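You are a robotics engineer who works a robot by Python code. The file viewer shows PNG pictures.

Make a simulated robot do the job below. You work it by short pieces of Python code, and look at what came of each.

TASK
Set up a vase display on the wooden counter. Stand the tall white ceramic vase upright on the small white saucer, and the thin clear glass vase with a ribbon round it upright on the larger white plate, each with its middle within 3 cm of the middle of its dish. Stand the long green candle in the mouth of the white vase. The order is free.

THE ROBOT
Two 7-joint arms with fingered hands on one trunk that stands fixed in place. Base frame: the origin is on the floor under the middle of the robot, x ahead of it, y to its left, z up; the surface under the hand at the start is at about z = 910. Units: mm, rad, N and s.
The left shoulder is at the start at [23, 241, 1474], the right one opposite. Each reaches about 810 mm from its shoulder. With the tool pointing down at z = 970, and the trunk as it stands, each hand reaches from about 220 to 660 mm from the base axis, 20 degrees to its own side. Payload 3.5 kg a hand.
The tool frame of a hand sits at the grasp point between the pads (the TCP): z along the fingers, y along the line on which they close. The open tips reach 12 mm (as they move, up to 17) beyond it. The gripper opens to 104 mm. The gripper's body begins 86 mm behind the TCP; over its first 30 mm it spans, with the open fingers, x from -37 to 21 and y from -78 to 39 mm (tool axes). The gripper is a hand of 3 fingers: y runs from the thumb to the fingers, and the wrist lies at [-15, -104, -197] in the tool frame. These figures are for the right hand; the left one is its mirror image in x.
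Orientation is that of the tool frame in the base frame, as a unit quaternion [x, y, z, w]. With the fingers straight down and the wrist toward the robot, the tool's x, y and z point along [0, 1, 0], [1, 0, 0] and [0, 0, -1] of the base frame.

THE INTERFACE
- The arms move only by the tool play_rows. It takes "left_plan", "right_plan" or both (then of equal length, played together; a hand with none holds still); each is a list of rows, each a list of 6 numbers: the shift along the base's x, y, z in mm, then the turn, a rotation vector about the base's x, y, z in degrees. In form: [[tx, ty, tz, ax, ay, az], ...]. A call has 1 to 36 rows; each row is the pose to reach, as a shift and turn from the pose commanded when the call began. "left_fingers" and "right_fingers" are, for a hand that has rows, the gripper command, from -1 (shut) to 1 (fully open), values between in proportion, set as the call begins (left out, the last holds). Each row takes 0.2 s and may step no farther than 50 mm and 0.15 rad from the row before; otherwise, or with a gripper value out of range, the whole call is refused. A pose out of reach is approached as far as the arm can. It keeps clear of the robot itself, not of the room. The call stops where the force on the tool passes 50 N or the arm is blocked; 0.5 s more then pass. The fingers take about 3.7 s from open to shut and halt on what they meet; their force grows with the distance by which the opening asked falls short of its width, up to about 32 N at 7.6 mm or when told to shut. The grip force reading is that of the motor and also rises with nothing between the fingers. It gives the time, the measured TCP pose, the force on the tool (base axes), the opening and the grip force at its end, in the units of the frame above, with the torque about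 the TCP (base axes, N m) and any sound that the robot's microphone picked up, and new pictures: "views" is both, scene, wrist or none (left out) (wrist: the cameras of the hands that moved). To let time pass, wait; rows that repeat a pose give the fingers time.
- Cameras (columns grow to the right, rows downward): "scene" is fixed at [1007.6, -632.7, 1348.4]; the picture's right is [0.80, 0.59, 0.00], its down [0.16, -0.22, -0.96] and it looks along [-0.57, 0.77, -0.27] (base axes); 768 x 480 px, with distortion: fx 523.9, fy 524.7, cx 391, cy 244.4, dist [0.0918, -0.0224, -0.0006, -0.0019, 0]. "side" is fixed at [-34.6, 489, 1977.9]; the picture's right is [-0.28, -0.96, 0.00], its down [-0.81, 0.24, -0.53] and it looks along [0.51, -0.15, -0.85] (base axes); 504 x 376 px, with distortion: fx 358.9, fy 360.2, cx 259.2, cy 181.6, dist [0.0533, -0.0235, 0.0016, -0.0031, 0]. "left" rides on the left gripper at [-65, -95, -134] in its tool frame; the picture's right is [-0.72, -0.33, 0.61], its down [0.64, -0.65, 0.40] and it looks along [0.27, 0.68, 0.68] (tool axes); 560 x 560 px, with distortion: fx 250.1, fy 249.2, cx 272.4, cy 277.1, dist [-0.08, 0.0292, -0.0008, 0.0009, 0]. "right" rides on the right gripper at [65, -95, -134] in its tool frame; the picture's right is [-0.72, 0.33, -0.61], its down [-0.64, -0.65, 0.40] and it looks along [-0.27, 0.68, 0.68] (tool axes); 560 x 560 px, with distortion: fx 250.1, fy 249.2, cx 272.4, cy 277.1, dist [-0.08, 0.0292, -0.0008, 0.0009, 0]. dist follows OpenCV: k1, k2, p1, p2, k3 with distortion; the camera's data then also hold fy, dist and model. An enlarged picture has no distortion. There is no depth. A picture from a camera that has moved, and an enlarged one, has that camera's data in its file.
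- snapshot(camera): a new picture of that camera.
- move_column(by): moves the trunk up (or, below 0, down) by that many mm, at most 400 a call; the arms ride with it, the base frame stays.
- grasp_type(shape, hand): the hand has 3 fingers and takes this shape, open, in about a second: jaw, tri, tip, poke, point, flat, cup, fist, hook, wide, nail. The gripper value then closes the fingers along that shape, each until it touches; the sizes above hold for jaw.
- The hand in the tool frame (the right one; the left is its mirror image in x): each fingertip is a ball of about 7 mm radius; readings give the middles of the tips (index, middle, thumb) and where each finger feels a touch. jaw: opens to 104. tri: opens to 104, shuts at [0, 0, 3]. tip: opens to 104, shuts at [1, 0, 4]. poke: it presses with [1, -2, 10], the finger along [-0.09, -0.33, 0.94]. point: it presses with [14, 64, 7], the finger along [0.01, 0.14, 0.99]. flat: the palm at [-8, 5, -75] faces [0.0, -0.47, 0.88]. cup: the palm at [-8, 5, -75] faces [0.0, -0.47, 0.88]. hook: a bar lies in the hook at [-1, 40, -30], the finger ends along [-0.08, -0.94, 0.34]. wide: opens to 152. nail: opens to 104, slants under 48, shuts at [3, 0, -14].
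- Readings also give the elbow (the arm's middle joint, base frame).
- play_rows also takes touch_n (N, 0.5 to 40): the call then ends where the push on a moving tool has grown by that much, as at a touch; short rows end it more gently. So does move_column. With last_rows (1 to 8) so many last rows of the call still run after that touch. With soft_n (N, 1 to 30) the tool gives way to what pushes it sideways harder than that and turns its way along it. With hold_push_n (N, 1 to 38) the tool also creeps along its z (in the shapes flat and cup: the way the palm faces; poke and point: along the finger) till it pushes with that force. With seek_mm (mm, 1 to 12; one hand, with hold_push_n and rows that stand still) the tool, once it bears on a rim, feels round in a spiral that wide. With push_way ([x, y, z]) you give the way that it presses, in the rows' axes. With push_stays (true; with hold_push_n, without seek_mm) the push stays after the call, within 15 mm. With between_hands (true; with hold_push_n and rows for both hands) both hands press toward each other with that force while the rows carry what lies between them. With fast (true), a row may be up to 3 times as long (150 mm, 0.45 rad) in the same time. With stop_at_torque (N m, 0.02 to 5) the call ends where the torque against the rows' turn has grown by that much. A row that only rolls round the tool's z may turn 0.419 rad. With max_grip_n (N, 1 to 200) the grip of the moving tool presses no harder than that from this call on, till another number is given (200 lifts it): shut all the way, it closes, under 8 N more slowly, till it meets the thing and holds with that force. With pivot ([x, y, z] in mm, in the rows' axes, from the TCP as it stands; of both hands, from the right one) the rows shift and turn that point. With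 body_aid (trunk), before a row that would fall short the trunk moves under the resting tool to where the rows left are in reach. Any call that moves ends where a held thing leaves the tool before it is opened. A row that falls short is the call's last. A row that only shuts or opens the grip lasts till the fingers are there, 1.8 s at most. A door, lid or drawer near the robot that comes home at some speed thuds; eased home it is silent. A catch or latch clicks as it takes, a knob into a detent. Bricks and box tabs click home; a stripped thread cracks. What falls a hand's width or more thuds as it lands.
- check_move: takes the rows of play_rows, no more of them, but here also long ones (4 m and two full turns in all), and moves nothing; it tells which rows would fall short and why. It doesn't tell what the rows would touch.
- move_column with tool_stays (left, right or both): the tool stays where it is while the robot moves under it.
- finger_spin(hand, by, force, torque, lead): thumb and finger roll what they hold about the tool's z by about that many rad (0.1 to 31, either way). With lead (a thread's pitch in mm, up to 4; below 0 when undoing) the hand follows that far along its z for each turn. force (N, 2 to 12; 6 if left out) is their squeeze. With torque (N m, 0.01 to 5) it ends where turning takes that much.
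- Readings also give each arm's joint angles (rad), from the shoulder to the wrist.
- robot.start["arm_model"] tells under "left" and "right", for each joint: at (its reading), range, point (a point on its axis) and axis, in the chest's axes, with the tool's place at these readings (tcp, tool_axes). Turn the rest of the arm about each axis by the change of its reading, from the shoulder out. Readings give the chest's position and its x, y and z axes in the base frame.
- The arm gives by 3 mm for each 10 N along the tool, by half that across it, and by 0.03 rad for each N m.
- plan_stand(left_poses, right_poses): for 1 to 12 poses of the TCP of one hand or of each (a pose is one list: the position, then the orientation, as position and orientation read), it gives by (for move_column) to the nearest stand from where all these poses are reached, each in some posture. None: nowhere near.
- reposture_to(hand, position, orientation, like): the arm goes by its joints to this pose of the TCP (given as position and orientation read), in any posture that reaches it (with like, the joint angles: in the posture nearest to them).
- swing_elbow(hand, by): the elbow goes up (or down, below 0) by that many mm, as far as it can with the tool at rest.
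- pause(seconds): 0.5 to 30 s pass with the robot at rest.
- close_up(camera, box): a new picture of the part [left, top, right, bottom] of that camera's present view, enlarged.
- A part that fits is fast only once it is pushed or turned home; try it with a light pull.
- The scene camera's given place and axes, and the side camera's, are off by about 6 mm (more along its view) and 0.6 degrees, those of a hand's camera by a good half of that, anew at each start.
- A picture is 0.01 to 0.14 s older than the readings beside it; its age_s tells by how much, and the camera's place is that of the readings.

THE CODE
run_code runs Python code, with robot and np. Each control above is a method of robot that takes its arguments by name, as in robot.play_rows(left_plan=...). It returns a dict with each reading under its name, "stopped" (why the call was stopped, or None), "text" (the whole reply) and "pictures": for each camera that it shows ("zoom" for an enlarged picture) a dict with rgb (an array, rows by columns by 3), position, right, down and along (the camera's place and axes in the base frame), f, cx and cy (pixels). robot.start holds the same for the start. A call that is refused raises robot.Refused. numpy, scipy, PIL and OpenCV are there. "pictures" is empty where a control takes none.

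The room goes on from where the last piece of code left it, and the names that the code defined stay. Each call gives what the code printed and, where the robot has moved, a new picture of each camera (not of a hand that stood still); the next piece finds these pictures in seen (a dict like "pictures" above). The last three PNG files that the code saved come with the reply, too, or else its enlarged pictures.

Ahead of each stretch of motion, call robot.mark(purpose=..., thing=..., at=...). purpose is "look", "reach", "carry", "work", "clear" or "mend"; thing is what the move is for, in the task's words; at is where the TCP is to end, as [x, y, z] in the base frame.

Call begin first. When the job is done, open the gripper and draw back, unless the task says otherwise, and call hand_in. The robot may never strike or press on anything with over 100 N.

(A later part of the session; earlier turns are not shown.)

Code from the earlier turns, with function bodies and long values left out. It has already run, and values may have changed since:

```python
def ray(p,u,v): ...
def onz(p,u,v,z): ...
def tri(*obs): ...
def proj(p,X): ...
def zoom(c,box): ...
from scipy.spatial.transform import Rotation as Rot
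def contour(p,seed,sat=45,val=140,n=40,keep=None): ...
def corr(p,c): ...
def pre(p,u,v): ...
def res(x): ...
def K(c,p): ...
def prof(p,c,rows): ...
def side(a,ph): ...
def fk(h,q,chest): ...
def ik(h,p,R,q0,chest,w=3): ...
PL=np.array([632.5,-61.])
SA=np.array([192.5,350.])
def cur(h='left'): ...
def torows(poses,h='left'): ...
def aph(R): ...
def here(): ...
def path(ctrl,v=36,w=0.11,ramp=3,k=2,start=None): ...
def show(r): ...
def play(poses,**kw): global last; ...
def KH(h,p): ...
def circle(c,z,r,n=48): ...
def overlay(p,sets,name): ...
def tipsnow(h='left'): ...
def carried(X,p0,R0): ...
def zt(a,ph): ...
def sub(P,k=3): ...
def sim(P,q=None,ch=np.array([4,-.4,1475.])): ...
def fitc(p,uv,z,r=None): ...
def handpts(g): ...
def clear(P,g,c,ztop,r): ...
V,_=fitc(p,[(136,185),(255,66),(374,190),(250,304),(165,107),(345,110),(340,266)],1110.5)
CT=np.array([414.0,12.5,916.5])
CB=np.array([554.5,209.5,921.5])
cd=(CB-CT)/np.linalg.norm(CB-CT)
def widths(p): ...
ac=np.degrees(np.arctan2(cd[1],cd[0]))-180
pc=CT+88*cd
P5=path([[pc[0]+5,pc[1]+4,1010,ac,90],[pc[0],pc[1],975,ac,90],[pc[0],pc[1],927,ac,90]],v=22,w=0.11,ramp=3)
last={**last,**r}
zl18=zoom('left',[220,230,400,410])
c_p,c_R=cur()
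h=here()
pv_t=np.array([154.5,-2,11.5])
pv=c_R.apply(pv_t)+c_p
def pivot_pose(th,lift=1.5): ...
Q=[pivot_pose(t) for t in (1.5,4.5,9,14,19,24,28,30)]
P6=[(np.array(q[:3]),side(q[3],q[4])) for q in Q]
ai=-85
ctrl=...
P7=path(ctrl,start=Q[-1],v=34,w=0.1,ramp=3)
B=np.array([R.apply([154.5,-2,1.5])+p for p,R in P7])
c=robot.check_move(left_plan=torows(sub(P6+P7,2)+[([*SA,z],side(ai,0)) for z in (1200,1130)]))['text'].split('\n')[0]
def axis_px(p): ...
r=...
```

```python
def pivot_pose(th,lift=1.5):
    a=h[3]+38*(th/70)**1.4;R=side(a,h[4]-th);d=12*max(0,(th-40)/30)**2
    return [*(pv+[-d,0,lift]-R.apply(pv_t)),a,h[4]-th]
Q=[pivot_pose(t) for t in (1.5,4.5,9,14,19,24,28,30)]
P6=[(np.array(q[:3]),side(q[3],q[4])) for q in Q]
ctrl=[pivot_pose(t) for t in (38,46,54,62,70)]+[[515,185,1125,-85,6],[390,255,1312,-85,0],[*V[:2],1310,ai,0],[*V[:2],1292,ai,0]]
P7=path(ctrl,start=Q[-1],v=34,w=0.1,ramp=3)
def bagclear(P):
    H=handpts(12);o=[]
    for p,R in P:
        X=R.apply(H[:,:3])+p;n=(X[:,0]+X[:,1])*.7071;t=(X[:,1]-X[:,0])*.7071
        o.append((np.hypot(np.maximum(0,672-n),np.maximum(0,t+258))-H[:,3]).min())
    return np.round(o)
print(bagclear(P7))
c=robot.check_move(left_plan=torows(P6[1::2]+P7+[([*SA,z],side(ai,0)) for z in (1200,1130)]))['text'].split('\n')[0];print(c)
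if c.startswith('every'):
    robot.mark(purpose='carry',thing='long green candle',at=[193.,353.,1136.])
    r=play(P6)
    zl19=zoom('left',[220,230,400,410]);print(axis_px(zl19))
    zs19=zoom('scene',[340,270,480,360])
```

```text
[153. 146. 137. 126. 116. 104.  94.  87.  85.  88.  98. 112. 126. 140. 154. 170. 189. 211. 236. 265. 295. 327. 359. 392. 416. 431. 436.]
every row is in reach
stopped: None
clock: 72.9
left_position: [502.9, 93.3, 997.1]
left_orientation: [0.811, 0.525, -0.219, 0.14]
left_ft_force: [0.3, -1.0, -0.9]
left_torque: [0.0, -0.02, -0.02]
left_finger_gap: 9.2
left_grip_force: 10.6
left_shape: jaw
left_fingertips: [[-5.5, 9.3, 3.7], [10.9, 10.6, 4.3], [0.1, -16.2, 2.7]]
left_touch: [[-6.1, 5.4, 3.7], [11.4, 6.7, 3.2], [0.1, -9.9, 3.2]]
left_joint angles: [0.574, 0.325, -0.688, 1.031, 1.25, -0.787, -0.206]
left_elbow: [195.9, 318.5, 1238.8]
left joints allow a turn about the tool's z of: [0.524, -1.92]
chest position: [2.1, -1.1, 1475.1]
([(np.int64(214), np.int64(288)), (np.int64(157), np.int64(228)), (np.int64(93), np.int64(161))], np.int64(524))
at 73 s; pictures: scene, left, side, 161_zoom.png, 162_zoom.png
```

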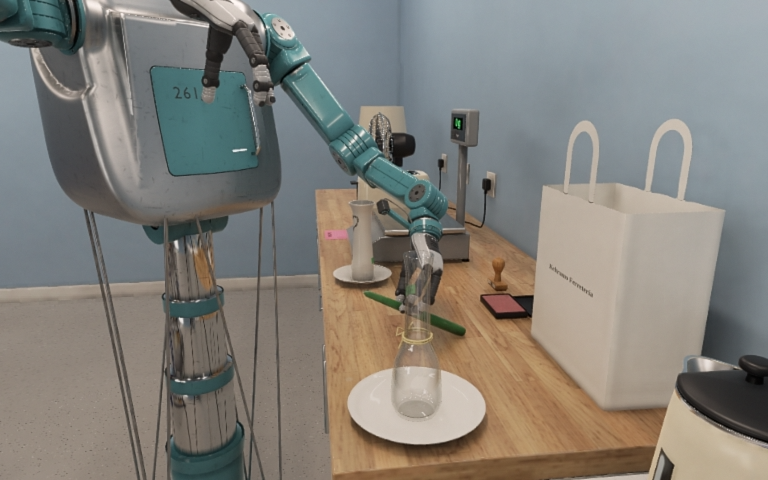

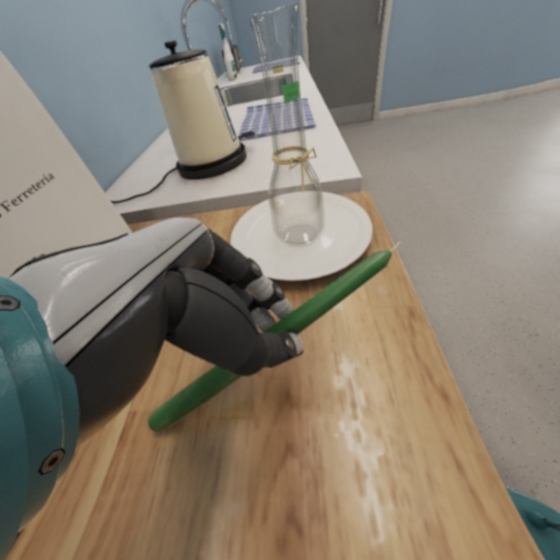

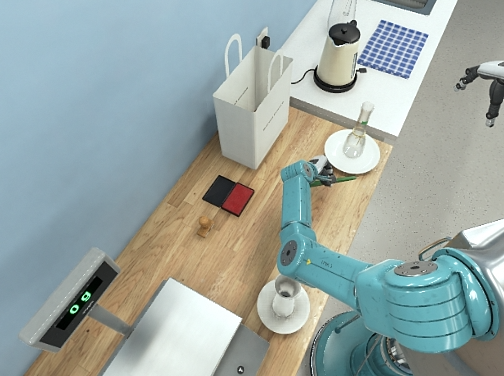

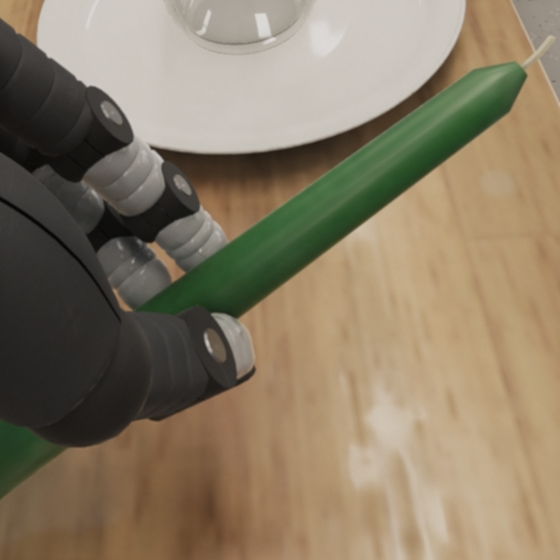

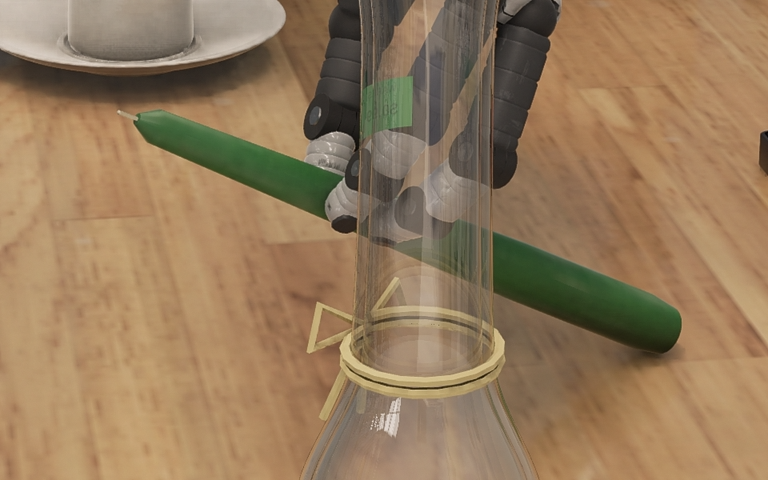

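```python
P7=path(ctrl,v=34,w=0.1,ramp=3)
r=play(P7)
zl20=zoom('left',[220,230,400,410]);print(axis_px(zl20))
pp,RR=cur();cl=[RR.apply(np.linspace([-88,-2,5.5],[154.5,-2,1.5],25))+pp,circle(V,1110.5,32.7)]
zl21=zoom('left',[40,280,320,560]);overlay(KH('left',zl21),cl,'a.png')
zs20=zoom('scene',[290,75,440,225]);overlay(K('scene',zs20),cl,'b.png')
zd12=zoom('side',[245,230,345,320]);overlay(K('side',zd12),cl,'c.png')
```

```text
stopped: None
clock: 78.7
left_position: [193.3, 350.7, 1292.5]
left_orientation: [0.476, 0.523, -0.479, 0.52]
left_ft_force: [-1.3, 0.0, -0.3]
left_torque: [0.02, 0.02, 0.0]
left_finger_gap: 9.2
left_grip_force: 10.3
left_shape: jaw
left_fingertips: [[-5.5, 9.3, 3.7], [11.0, 11.2, 3.1], [0.1, -16.2, 2.7]]
left_touch: [[-5.1, 4.8, 4.1], [11.2, 5.4, 3.5], [-0.5, -11.4, 3.4]]
left_joint angles: [-0.798, 0.401, 0.929, 2.011, 2.386, -1.363, 0.082]
left_elbow: [-157.4, 378.6, 1275.7]
left joints allow a turn about the tool's z of: [1.745, -3.142]
chest position: [2.0, -0.9, 1474.6]
([(np.int64(213), np.int64(292)), (np.int64(157), np.int64(232)), (np.int64(95), np.int64(165))], np.int64(527))
at 79 s; pictures: scene, left, side, a.png, b.png, c.png
```

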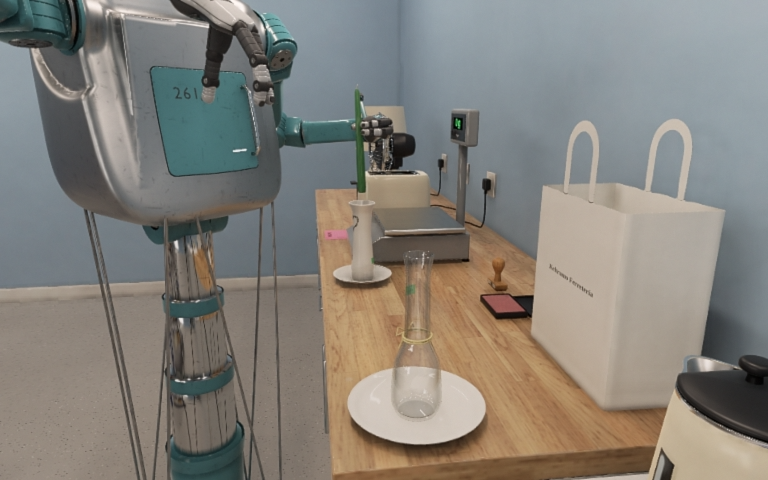

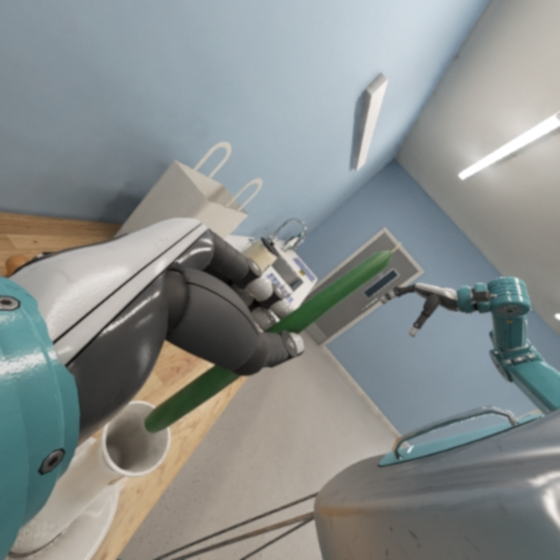

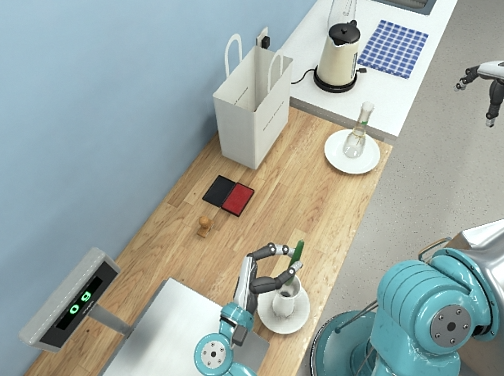

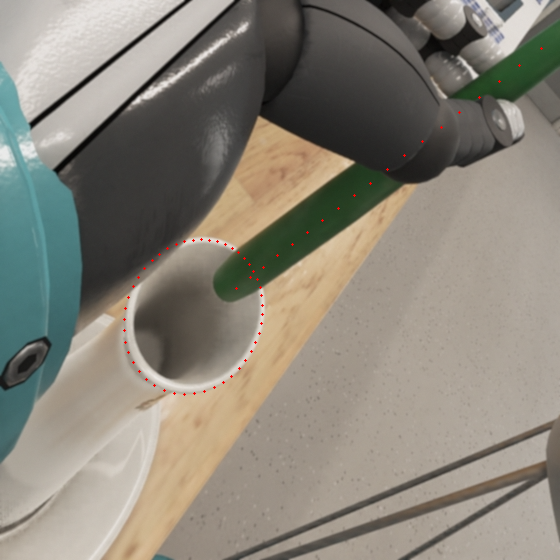

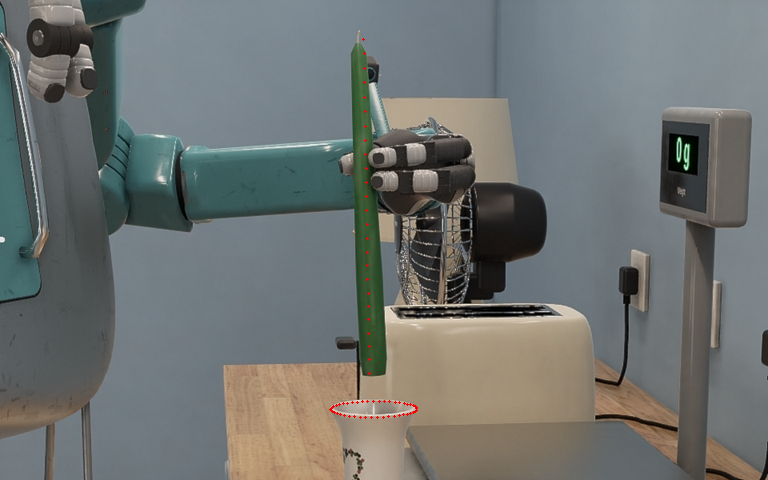

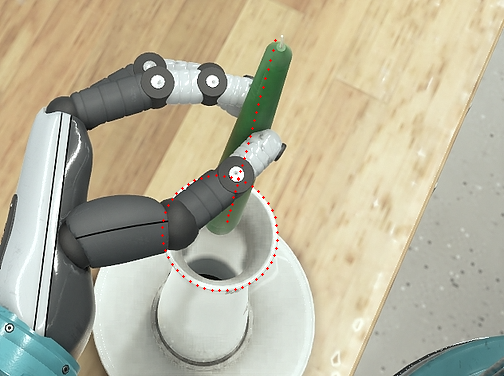

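```python
Bf,e1=tri((K('scene',zs20),374,374),(K('side',zd12),222,220),(KH('left',zl21),229,283));Tp,e2=tri((K('scene',zs20),358,42),(K('side',zd12),281,46))
print(Bf,e1,Tp,e2,np.linalg.norm(Tp-Bf),V)
ax=(Tp-Bf)/np.linalg.norm(Tp-Bf);rv=np.cross(ax,[0,0,1]);print(np.degrees(rv))
Rc=Rot.from_rotvec(rv);pp,RR=cur()
foot_rel=Rc.apply(Bf-pp);xy=V[:2]-foot_rel[:2];print(xy,foot_rel)
Pin=[(np.array([*(pp[:2]+(xy-pp[:2])*f),z]),Rot.from_rotvec(rv*f)*RR) for f,z in [(.3,1288),(.7,1280),(1,1270)]+[(1,z) for z in np.linspace(1260,1150,12)]+[(1,1144),(1,1140),(1,1138)]]
print(clear(Pin,10,V[:2],1111,32.7))
print(robot.check_move(left_plan=torows(Pin))['text'])
```

```text
[ 192.7  351.7 1136.8] [0.3, 0.7, 0.4] [ 189.7  342.8 1378.2] [0.4, 0.4] 241.58263596541877 [193.296 350.353  32.705]
[-2.111  0.712  0.   ]
[195.83  355.088] [  -2.533   -4.735 -155.612]
[151. 142. 132. 122. 112. 103.  93.  83.  73.  63.  53.  43.  34.  24.  14.   8.   5.   3.]
every row is in reach
left fingertips at the last pose, as now bent (base frame): [[205.0, 353.0, 1143.0], [207.0, 353.0, 1126.0], [180.0, 351.0, 1138.0]]
at 79 s; pictures: scene, side
```

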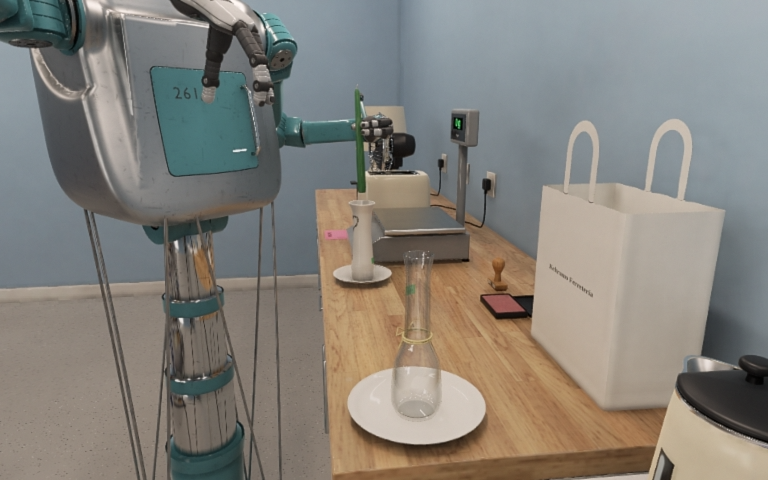

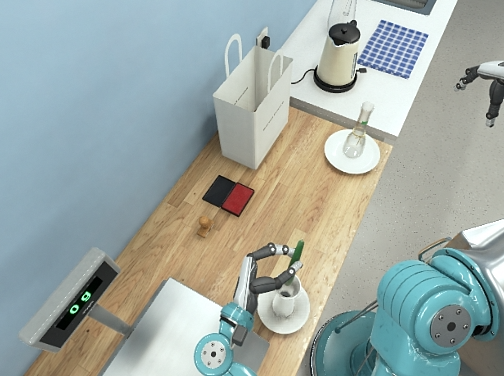

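```python
r=play(Pin[:-1]+[(np.array([*xy,1137]),Pin[-1][1])],touch_n=2.5)
zl22=zoom('left',[160,220,420,480])
zs21=zoom('scene',[315,150,425,230])
zd13=zoom('side',[245,250,335,330])
```

```text
stopped: None
clock: 85.6
left_position: [196.8, 354.6, 1137.3]
left_orientation: [0.464, 0.517, -0.492, 0.525]
left_ft_force: [0.1, 0.1, 0.0]
left_torque: [0.01, -0.01, 0.01]
left_finger_gap: 9.2
left_grip_force: 9.7
left_shape: jaw
left_fingertips: [[-5.5, 9.3, 3.7], [11.0, 11.2, 3.1], [0.1, -16.2, 2.7]]
left_touch: [[-5.3, 4.6, 3.9], [10.7, 6.7, 2.8], [0.0, -10.9, 3.2]]
left_joint angles: [-0.565, 0.358, 0.667, 1.464, 2.238, -1.55, -0.297]
left_elbow: [-110.2, 362.1, 1231.4]
left joints allow a turn about the tool's z of: [0.873, -2.793]
chest position: [2.0, -1.1, 1474.6]
at 86 s; pictures: scene, left, side, 173_zoom.png, 174_zoom.png, 175_zoom.png
```

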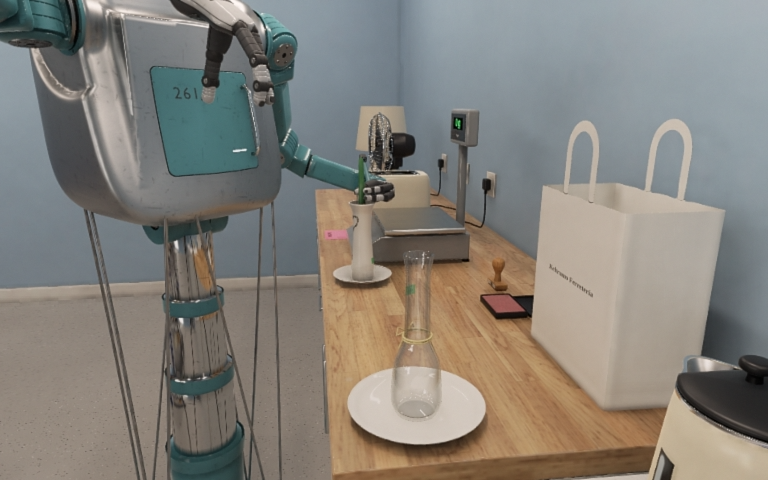

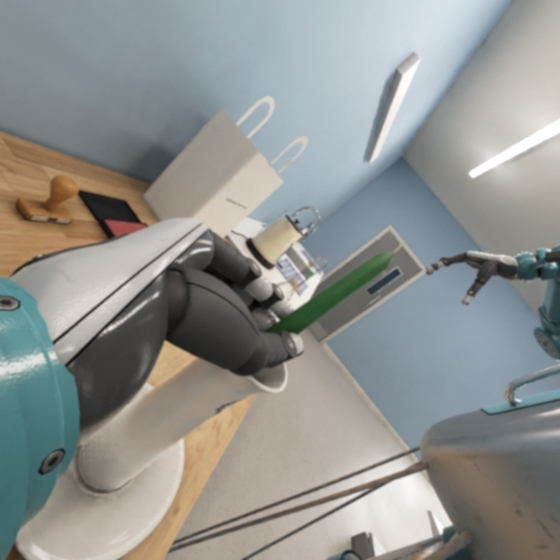

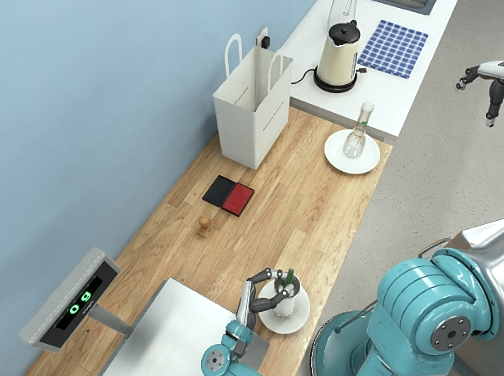

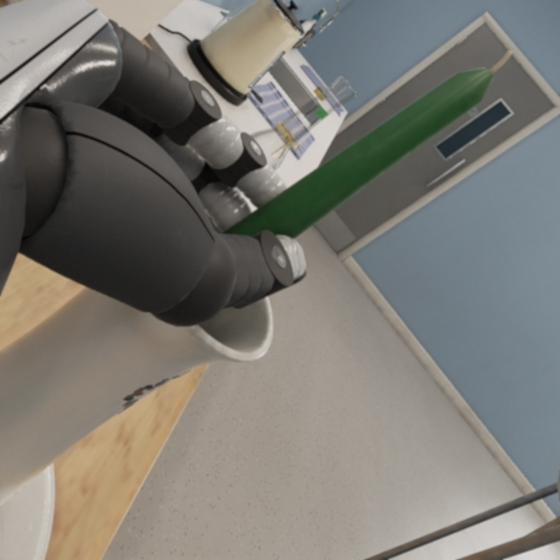

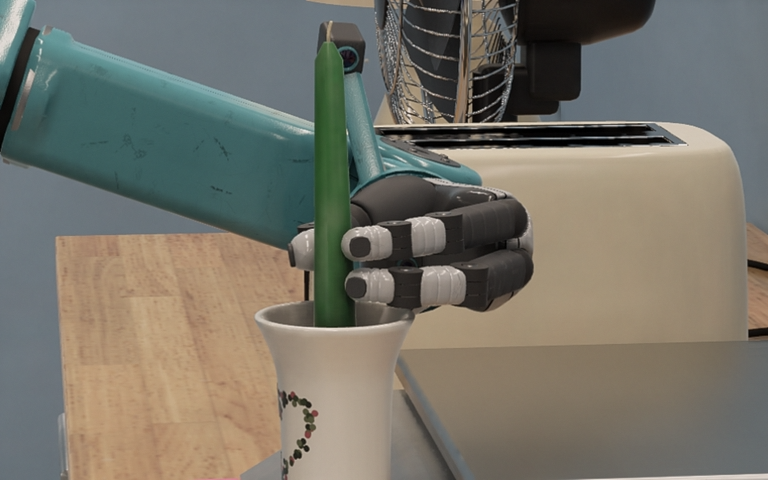

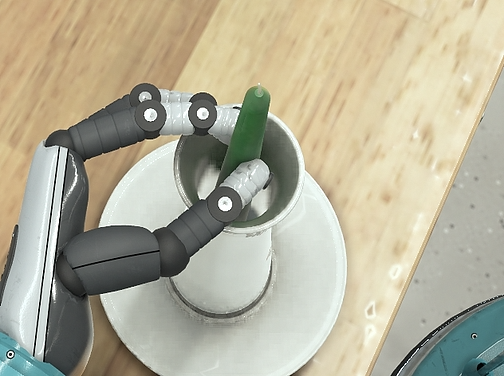

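```python
robot.mark(purpose='clear',thing='long green candle',at=[float(v) for v in cur()[0]])
r=robot.play_rows(left_plan=[[0]*6],left_fingers=0.15);last={**last,**r};show(r)
zs21=zoom('scene',[290,160,440,295])
zd13=zoom('side',[245,250,335,340])
```

```text
stopped: None
clock: 87.2
left_position: [196.8, 354.7, 1137.4]
left_orientation: [0.464, 0.517, -0.492, 0.525]
left_ft_force: [-1.0, -0.1, 0.2]
left_mean force: [0.13, 0.2, -0.14]
left_torque: [0.02, 0.02, 0.02]
left_finger_gap: 58.2
left_grip_force: 0.3
left_shape: jaw
left_fingertips: [[-6.0, 37.2, 3.9], [11.2, 36.3, 3.9], [-0.1, -36.9, 3.0]]
left_joint angles: [-0.565, 0.358, 0.667, 1.464, 2.238, -1.55, -0.297]
left_elbow: [-110.2, 362.1, 1231.4]
left joints allow a turn about the tool's z of: [0.873, -2.793]
chest position: [2.0, -1.1, 1474.6]
at 87 s; pictures: scene, left, side, 178_zoom.png, 179_zoom.png
```

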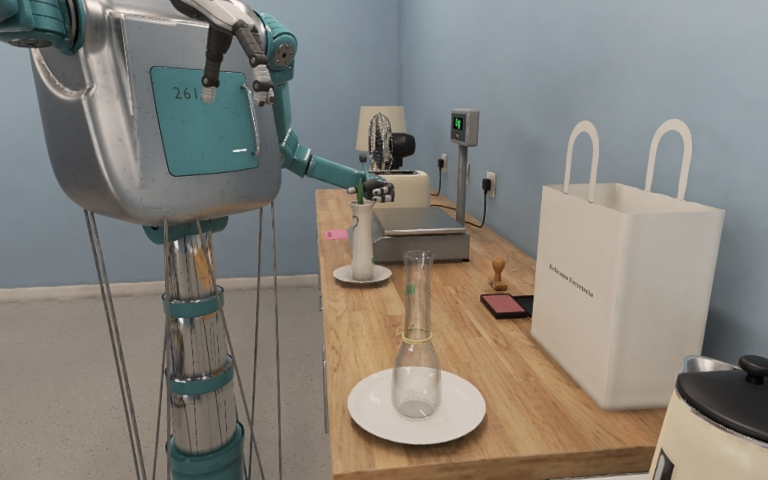

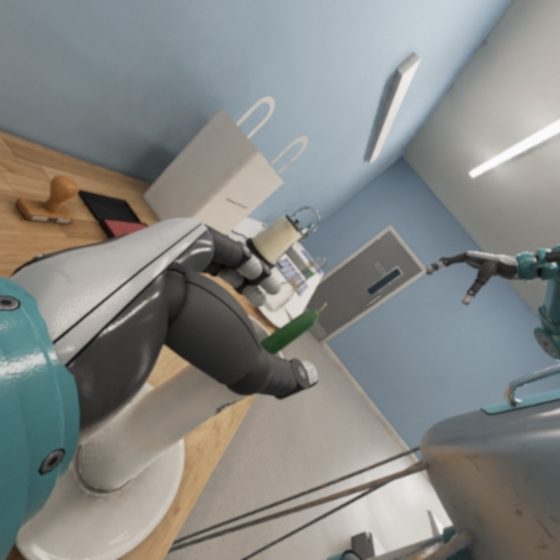

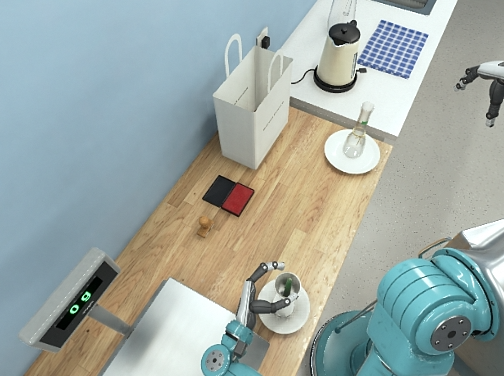

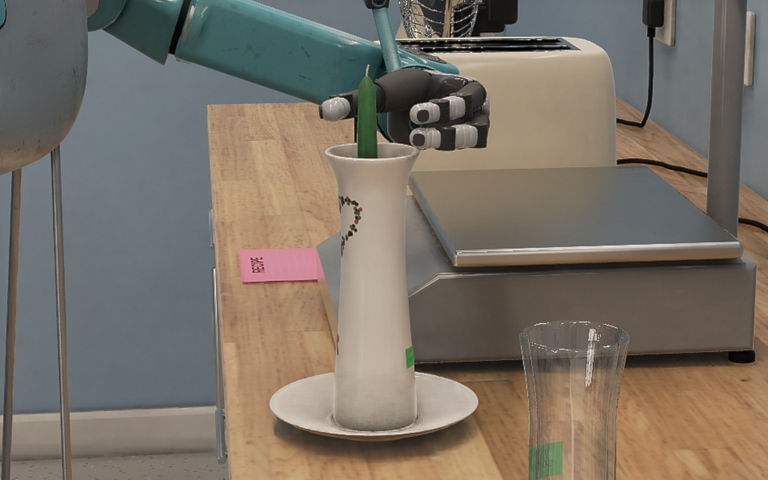

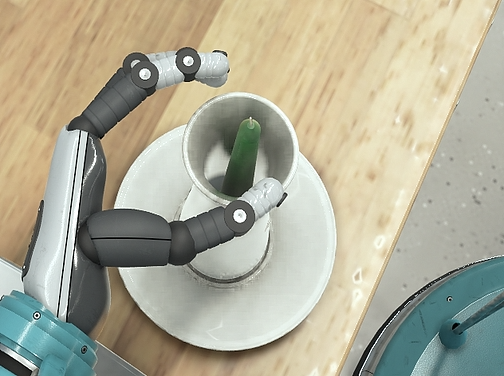

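```python
h=here()
P8=path([[*(h[:3]-90*zt(h[3],45)),h[3],h[4]+2],[205,445,1300,-80,15]],v=28,w=0.1,ramp=3)
c=robot.check_move(left_plan=torows(P8))['text'].split('\n')[0];print(c,clear(P8,58,V[:2],1111,32.7),clear(P8,58,V[:2],1175,8))
if c.startswith('every'):
    robot.mark(purpose='clear',thing='long green candle',at=[205.,445.,1300.])
    r=play(P8,left_fingers=1)
fin=[circle(PL,931.8,99.2),circle(PL,1151.5,20.9),circle(PL,917,29),circle(SA,929.9,74.3),circle(SA,1110.5,32.5)]
overlay(K('scene',zoom('scene',[290,165,540,450])),fin,'a.png')
overlay(K('side',zoom('side',[235,255,335,340])),fin,'b.png')
overlay(KH('right',zoom('right',[100,170,260,330])),fin,'c.png')
```

```text
every row is in reach [ 12.  22.  38.  63.  89. 116. 143. 163. 177. 184.] [ 14.  16.  23.  36.  55.  78. 101. 119. 131. 137.]
stopped: None
clock: 89.7
left_position: [205.3, 445.7, 1298.5]
left_orientation: [0.51, 0.607, -0.391, 0.467]
left_ft_force: [0.5, -0.1, -0.3]
left_torque: [-0.01, 0.01, 0.01]
left_finger_gap: 99.2
left_grip_force: 0.1
left_shape: jaw
left_fingertips: [[-6.2, 58.0, 2.7], [11.1, 59.9, 4.0], [0.5, -59.8, 1.5]]
left_joint angles: [-0.812, 0.602, 1.124, 1.799, 2.325, -1.419, 0.038]
left_elbow: [-137.7, 434.8, 1305.4]
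left joints allow a turn about the tool's z of: [1.396, -2.269]
chest position: [1.8, -1.1, 1475.2]
at 90 s; pictures: scene, left, side, a.png, b.png, c.png
```

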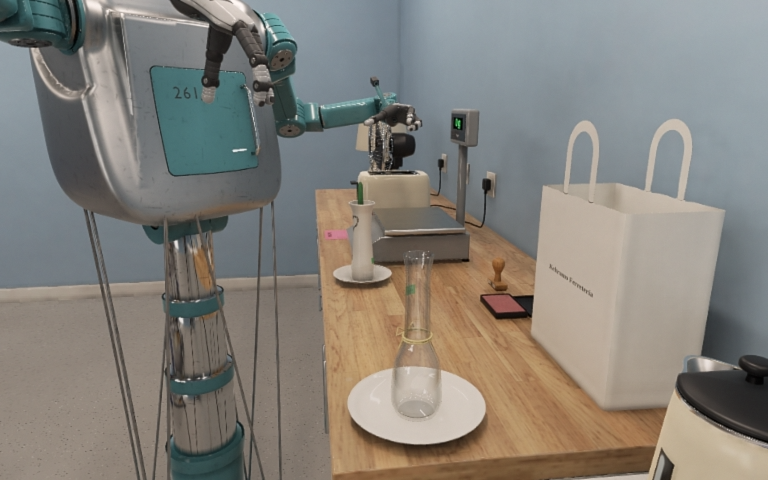

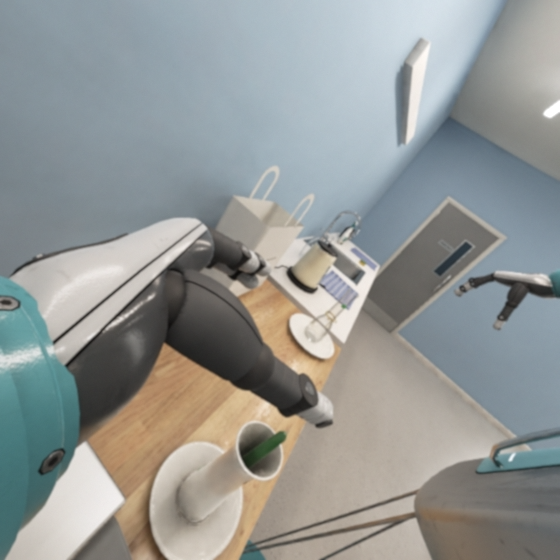

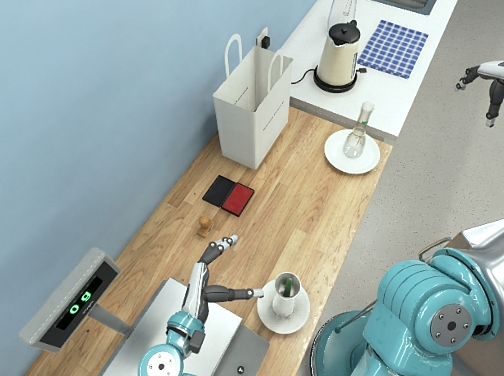

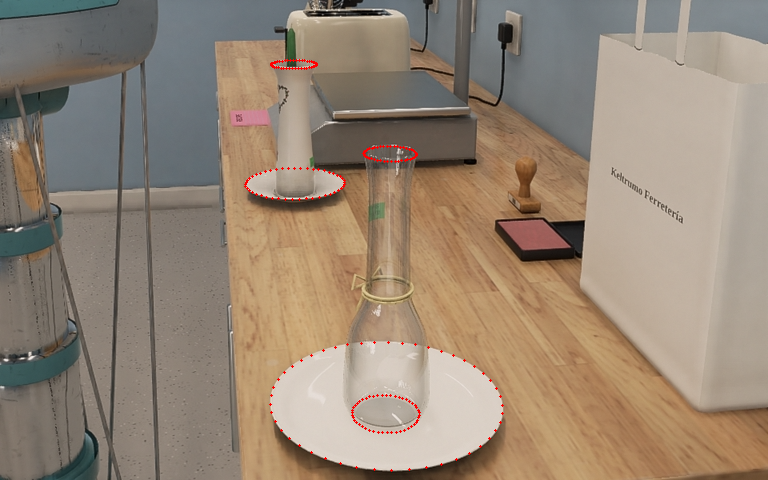

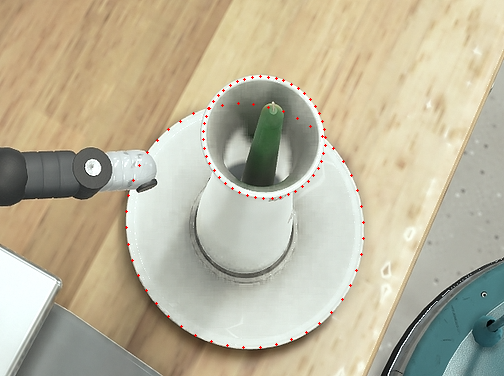

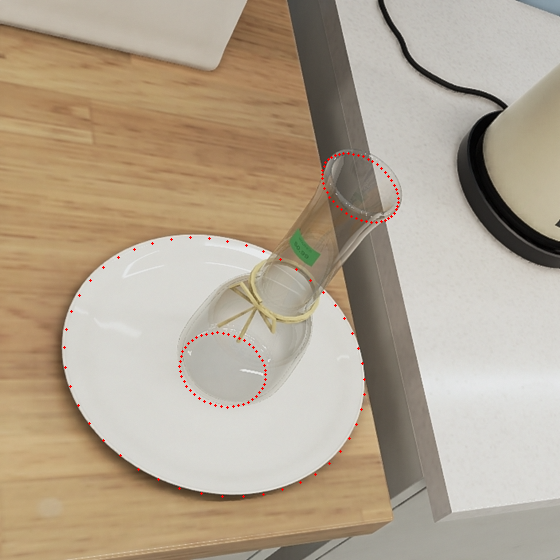

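Request:
hand_in()

```text
Handed in.
```

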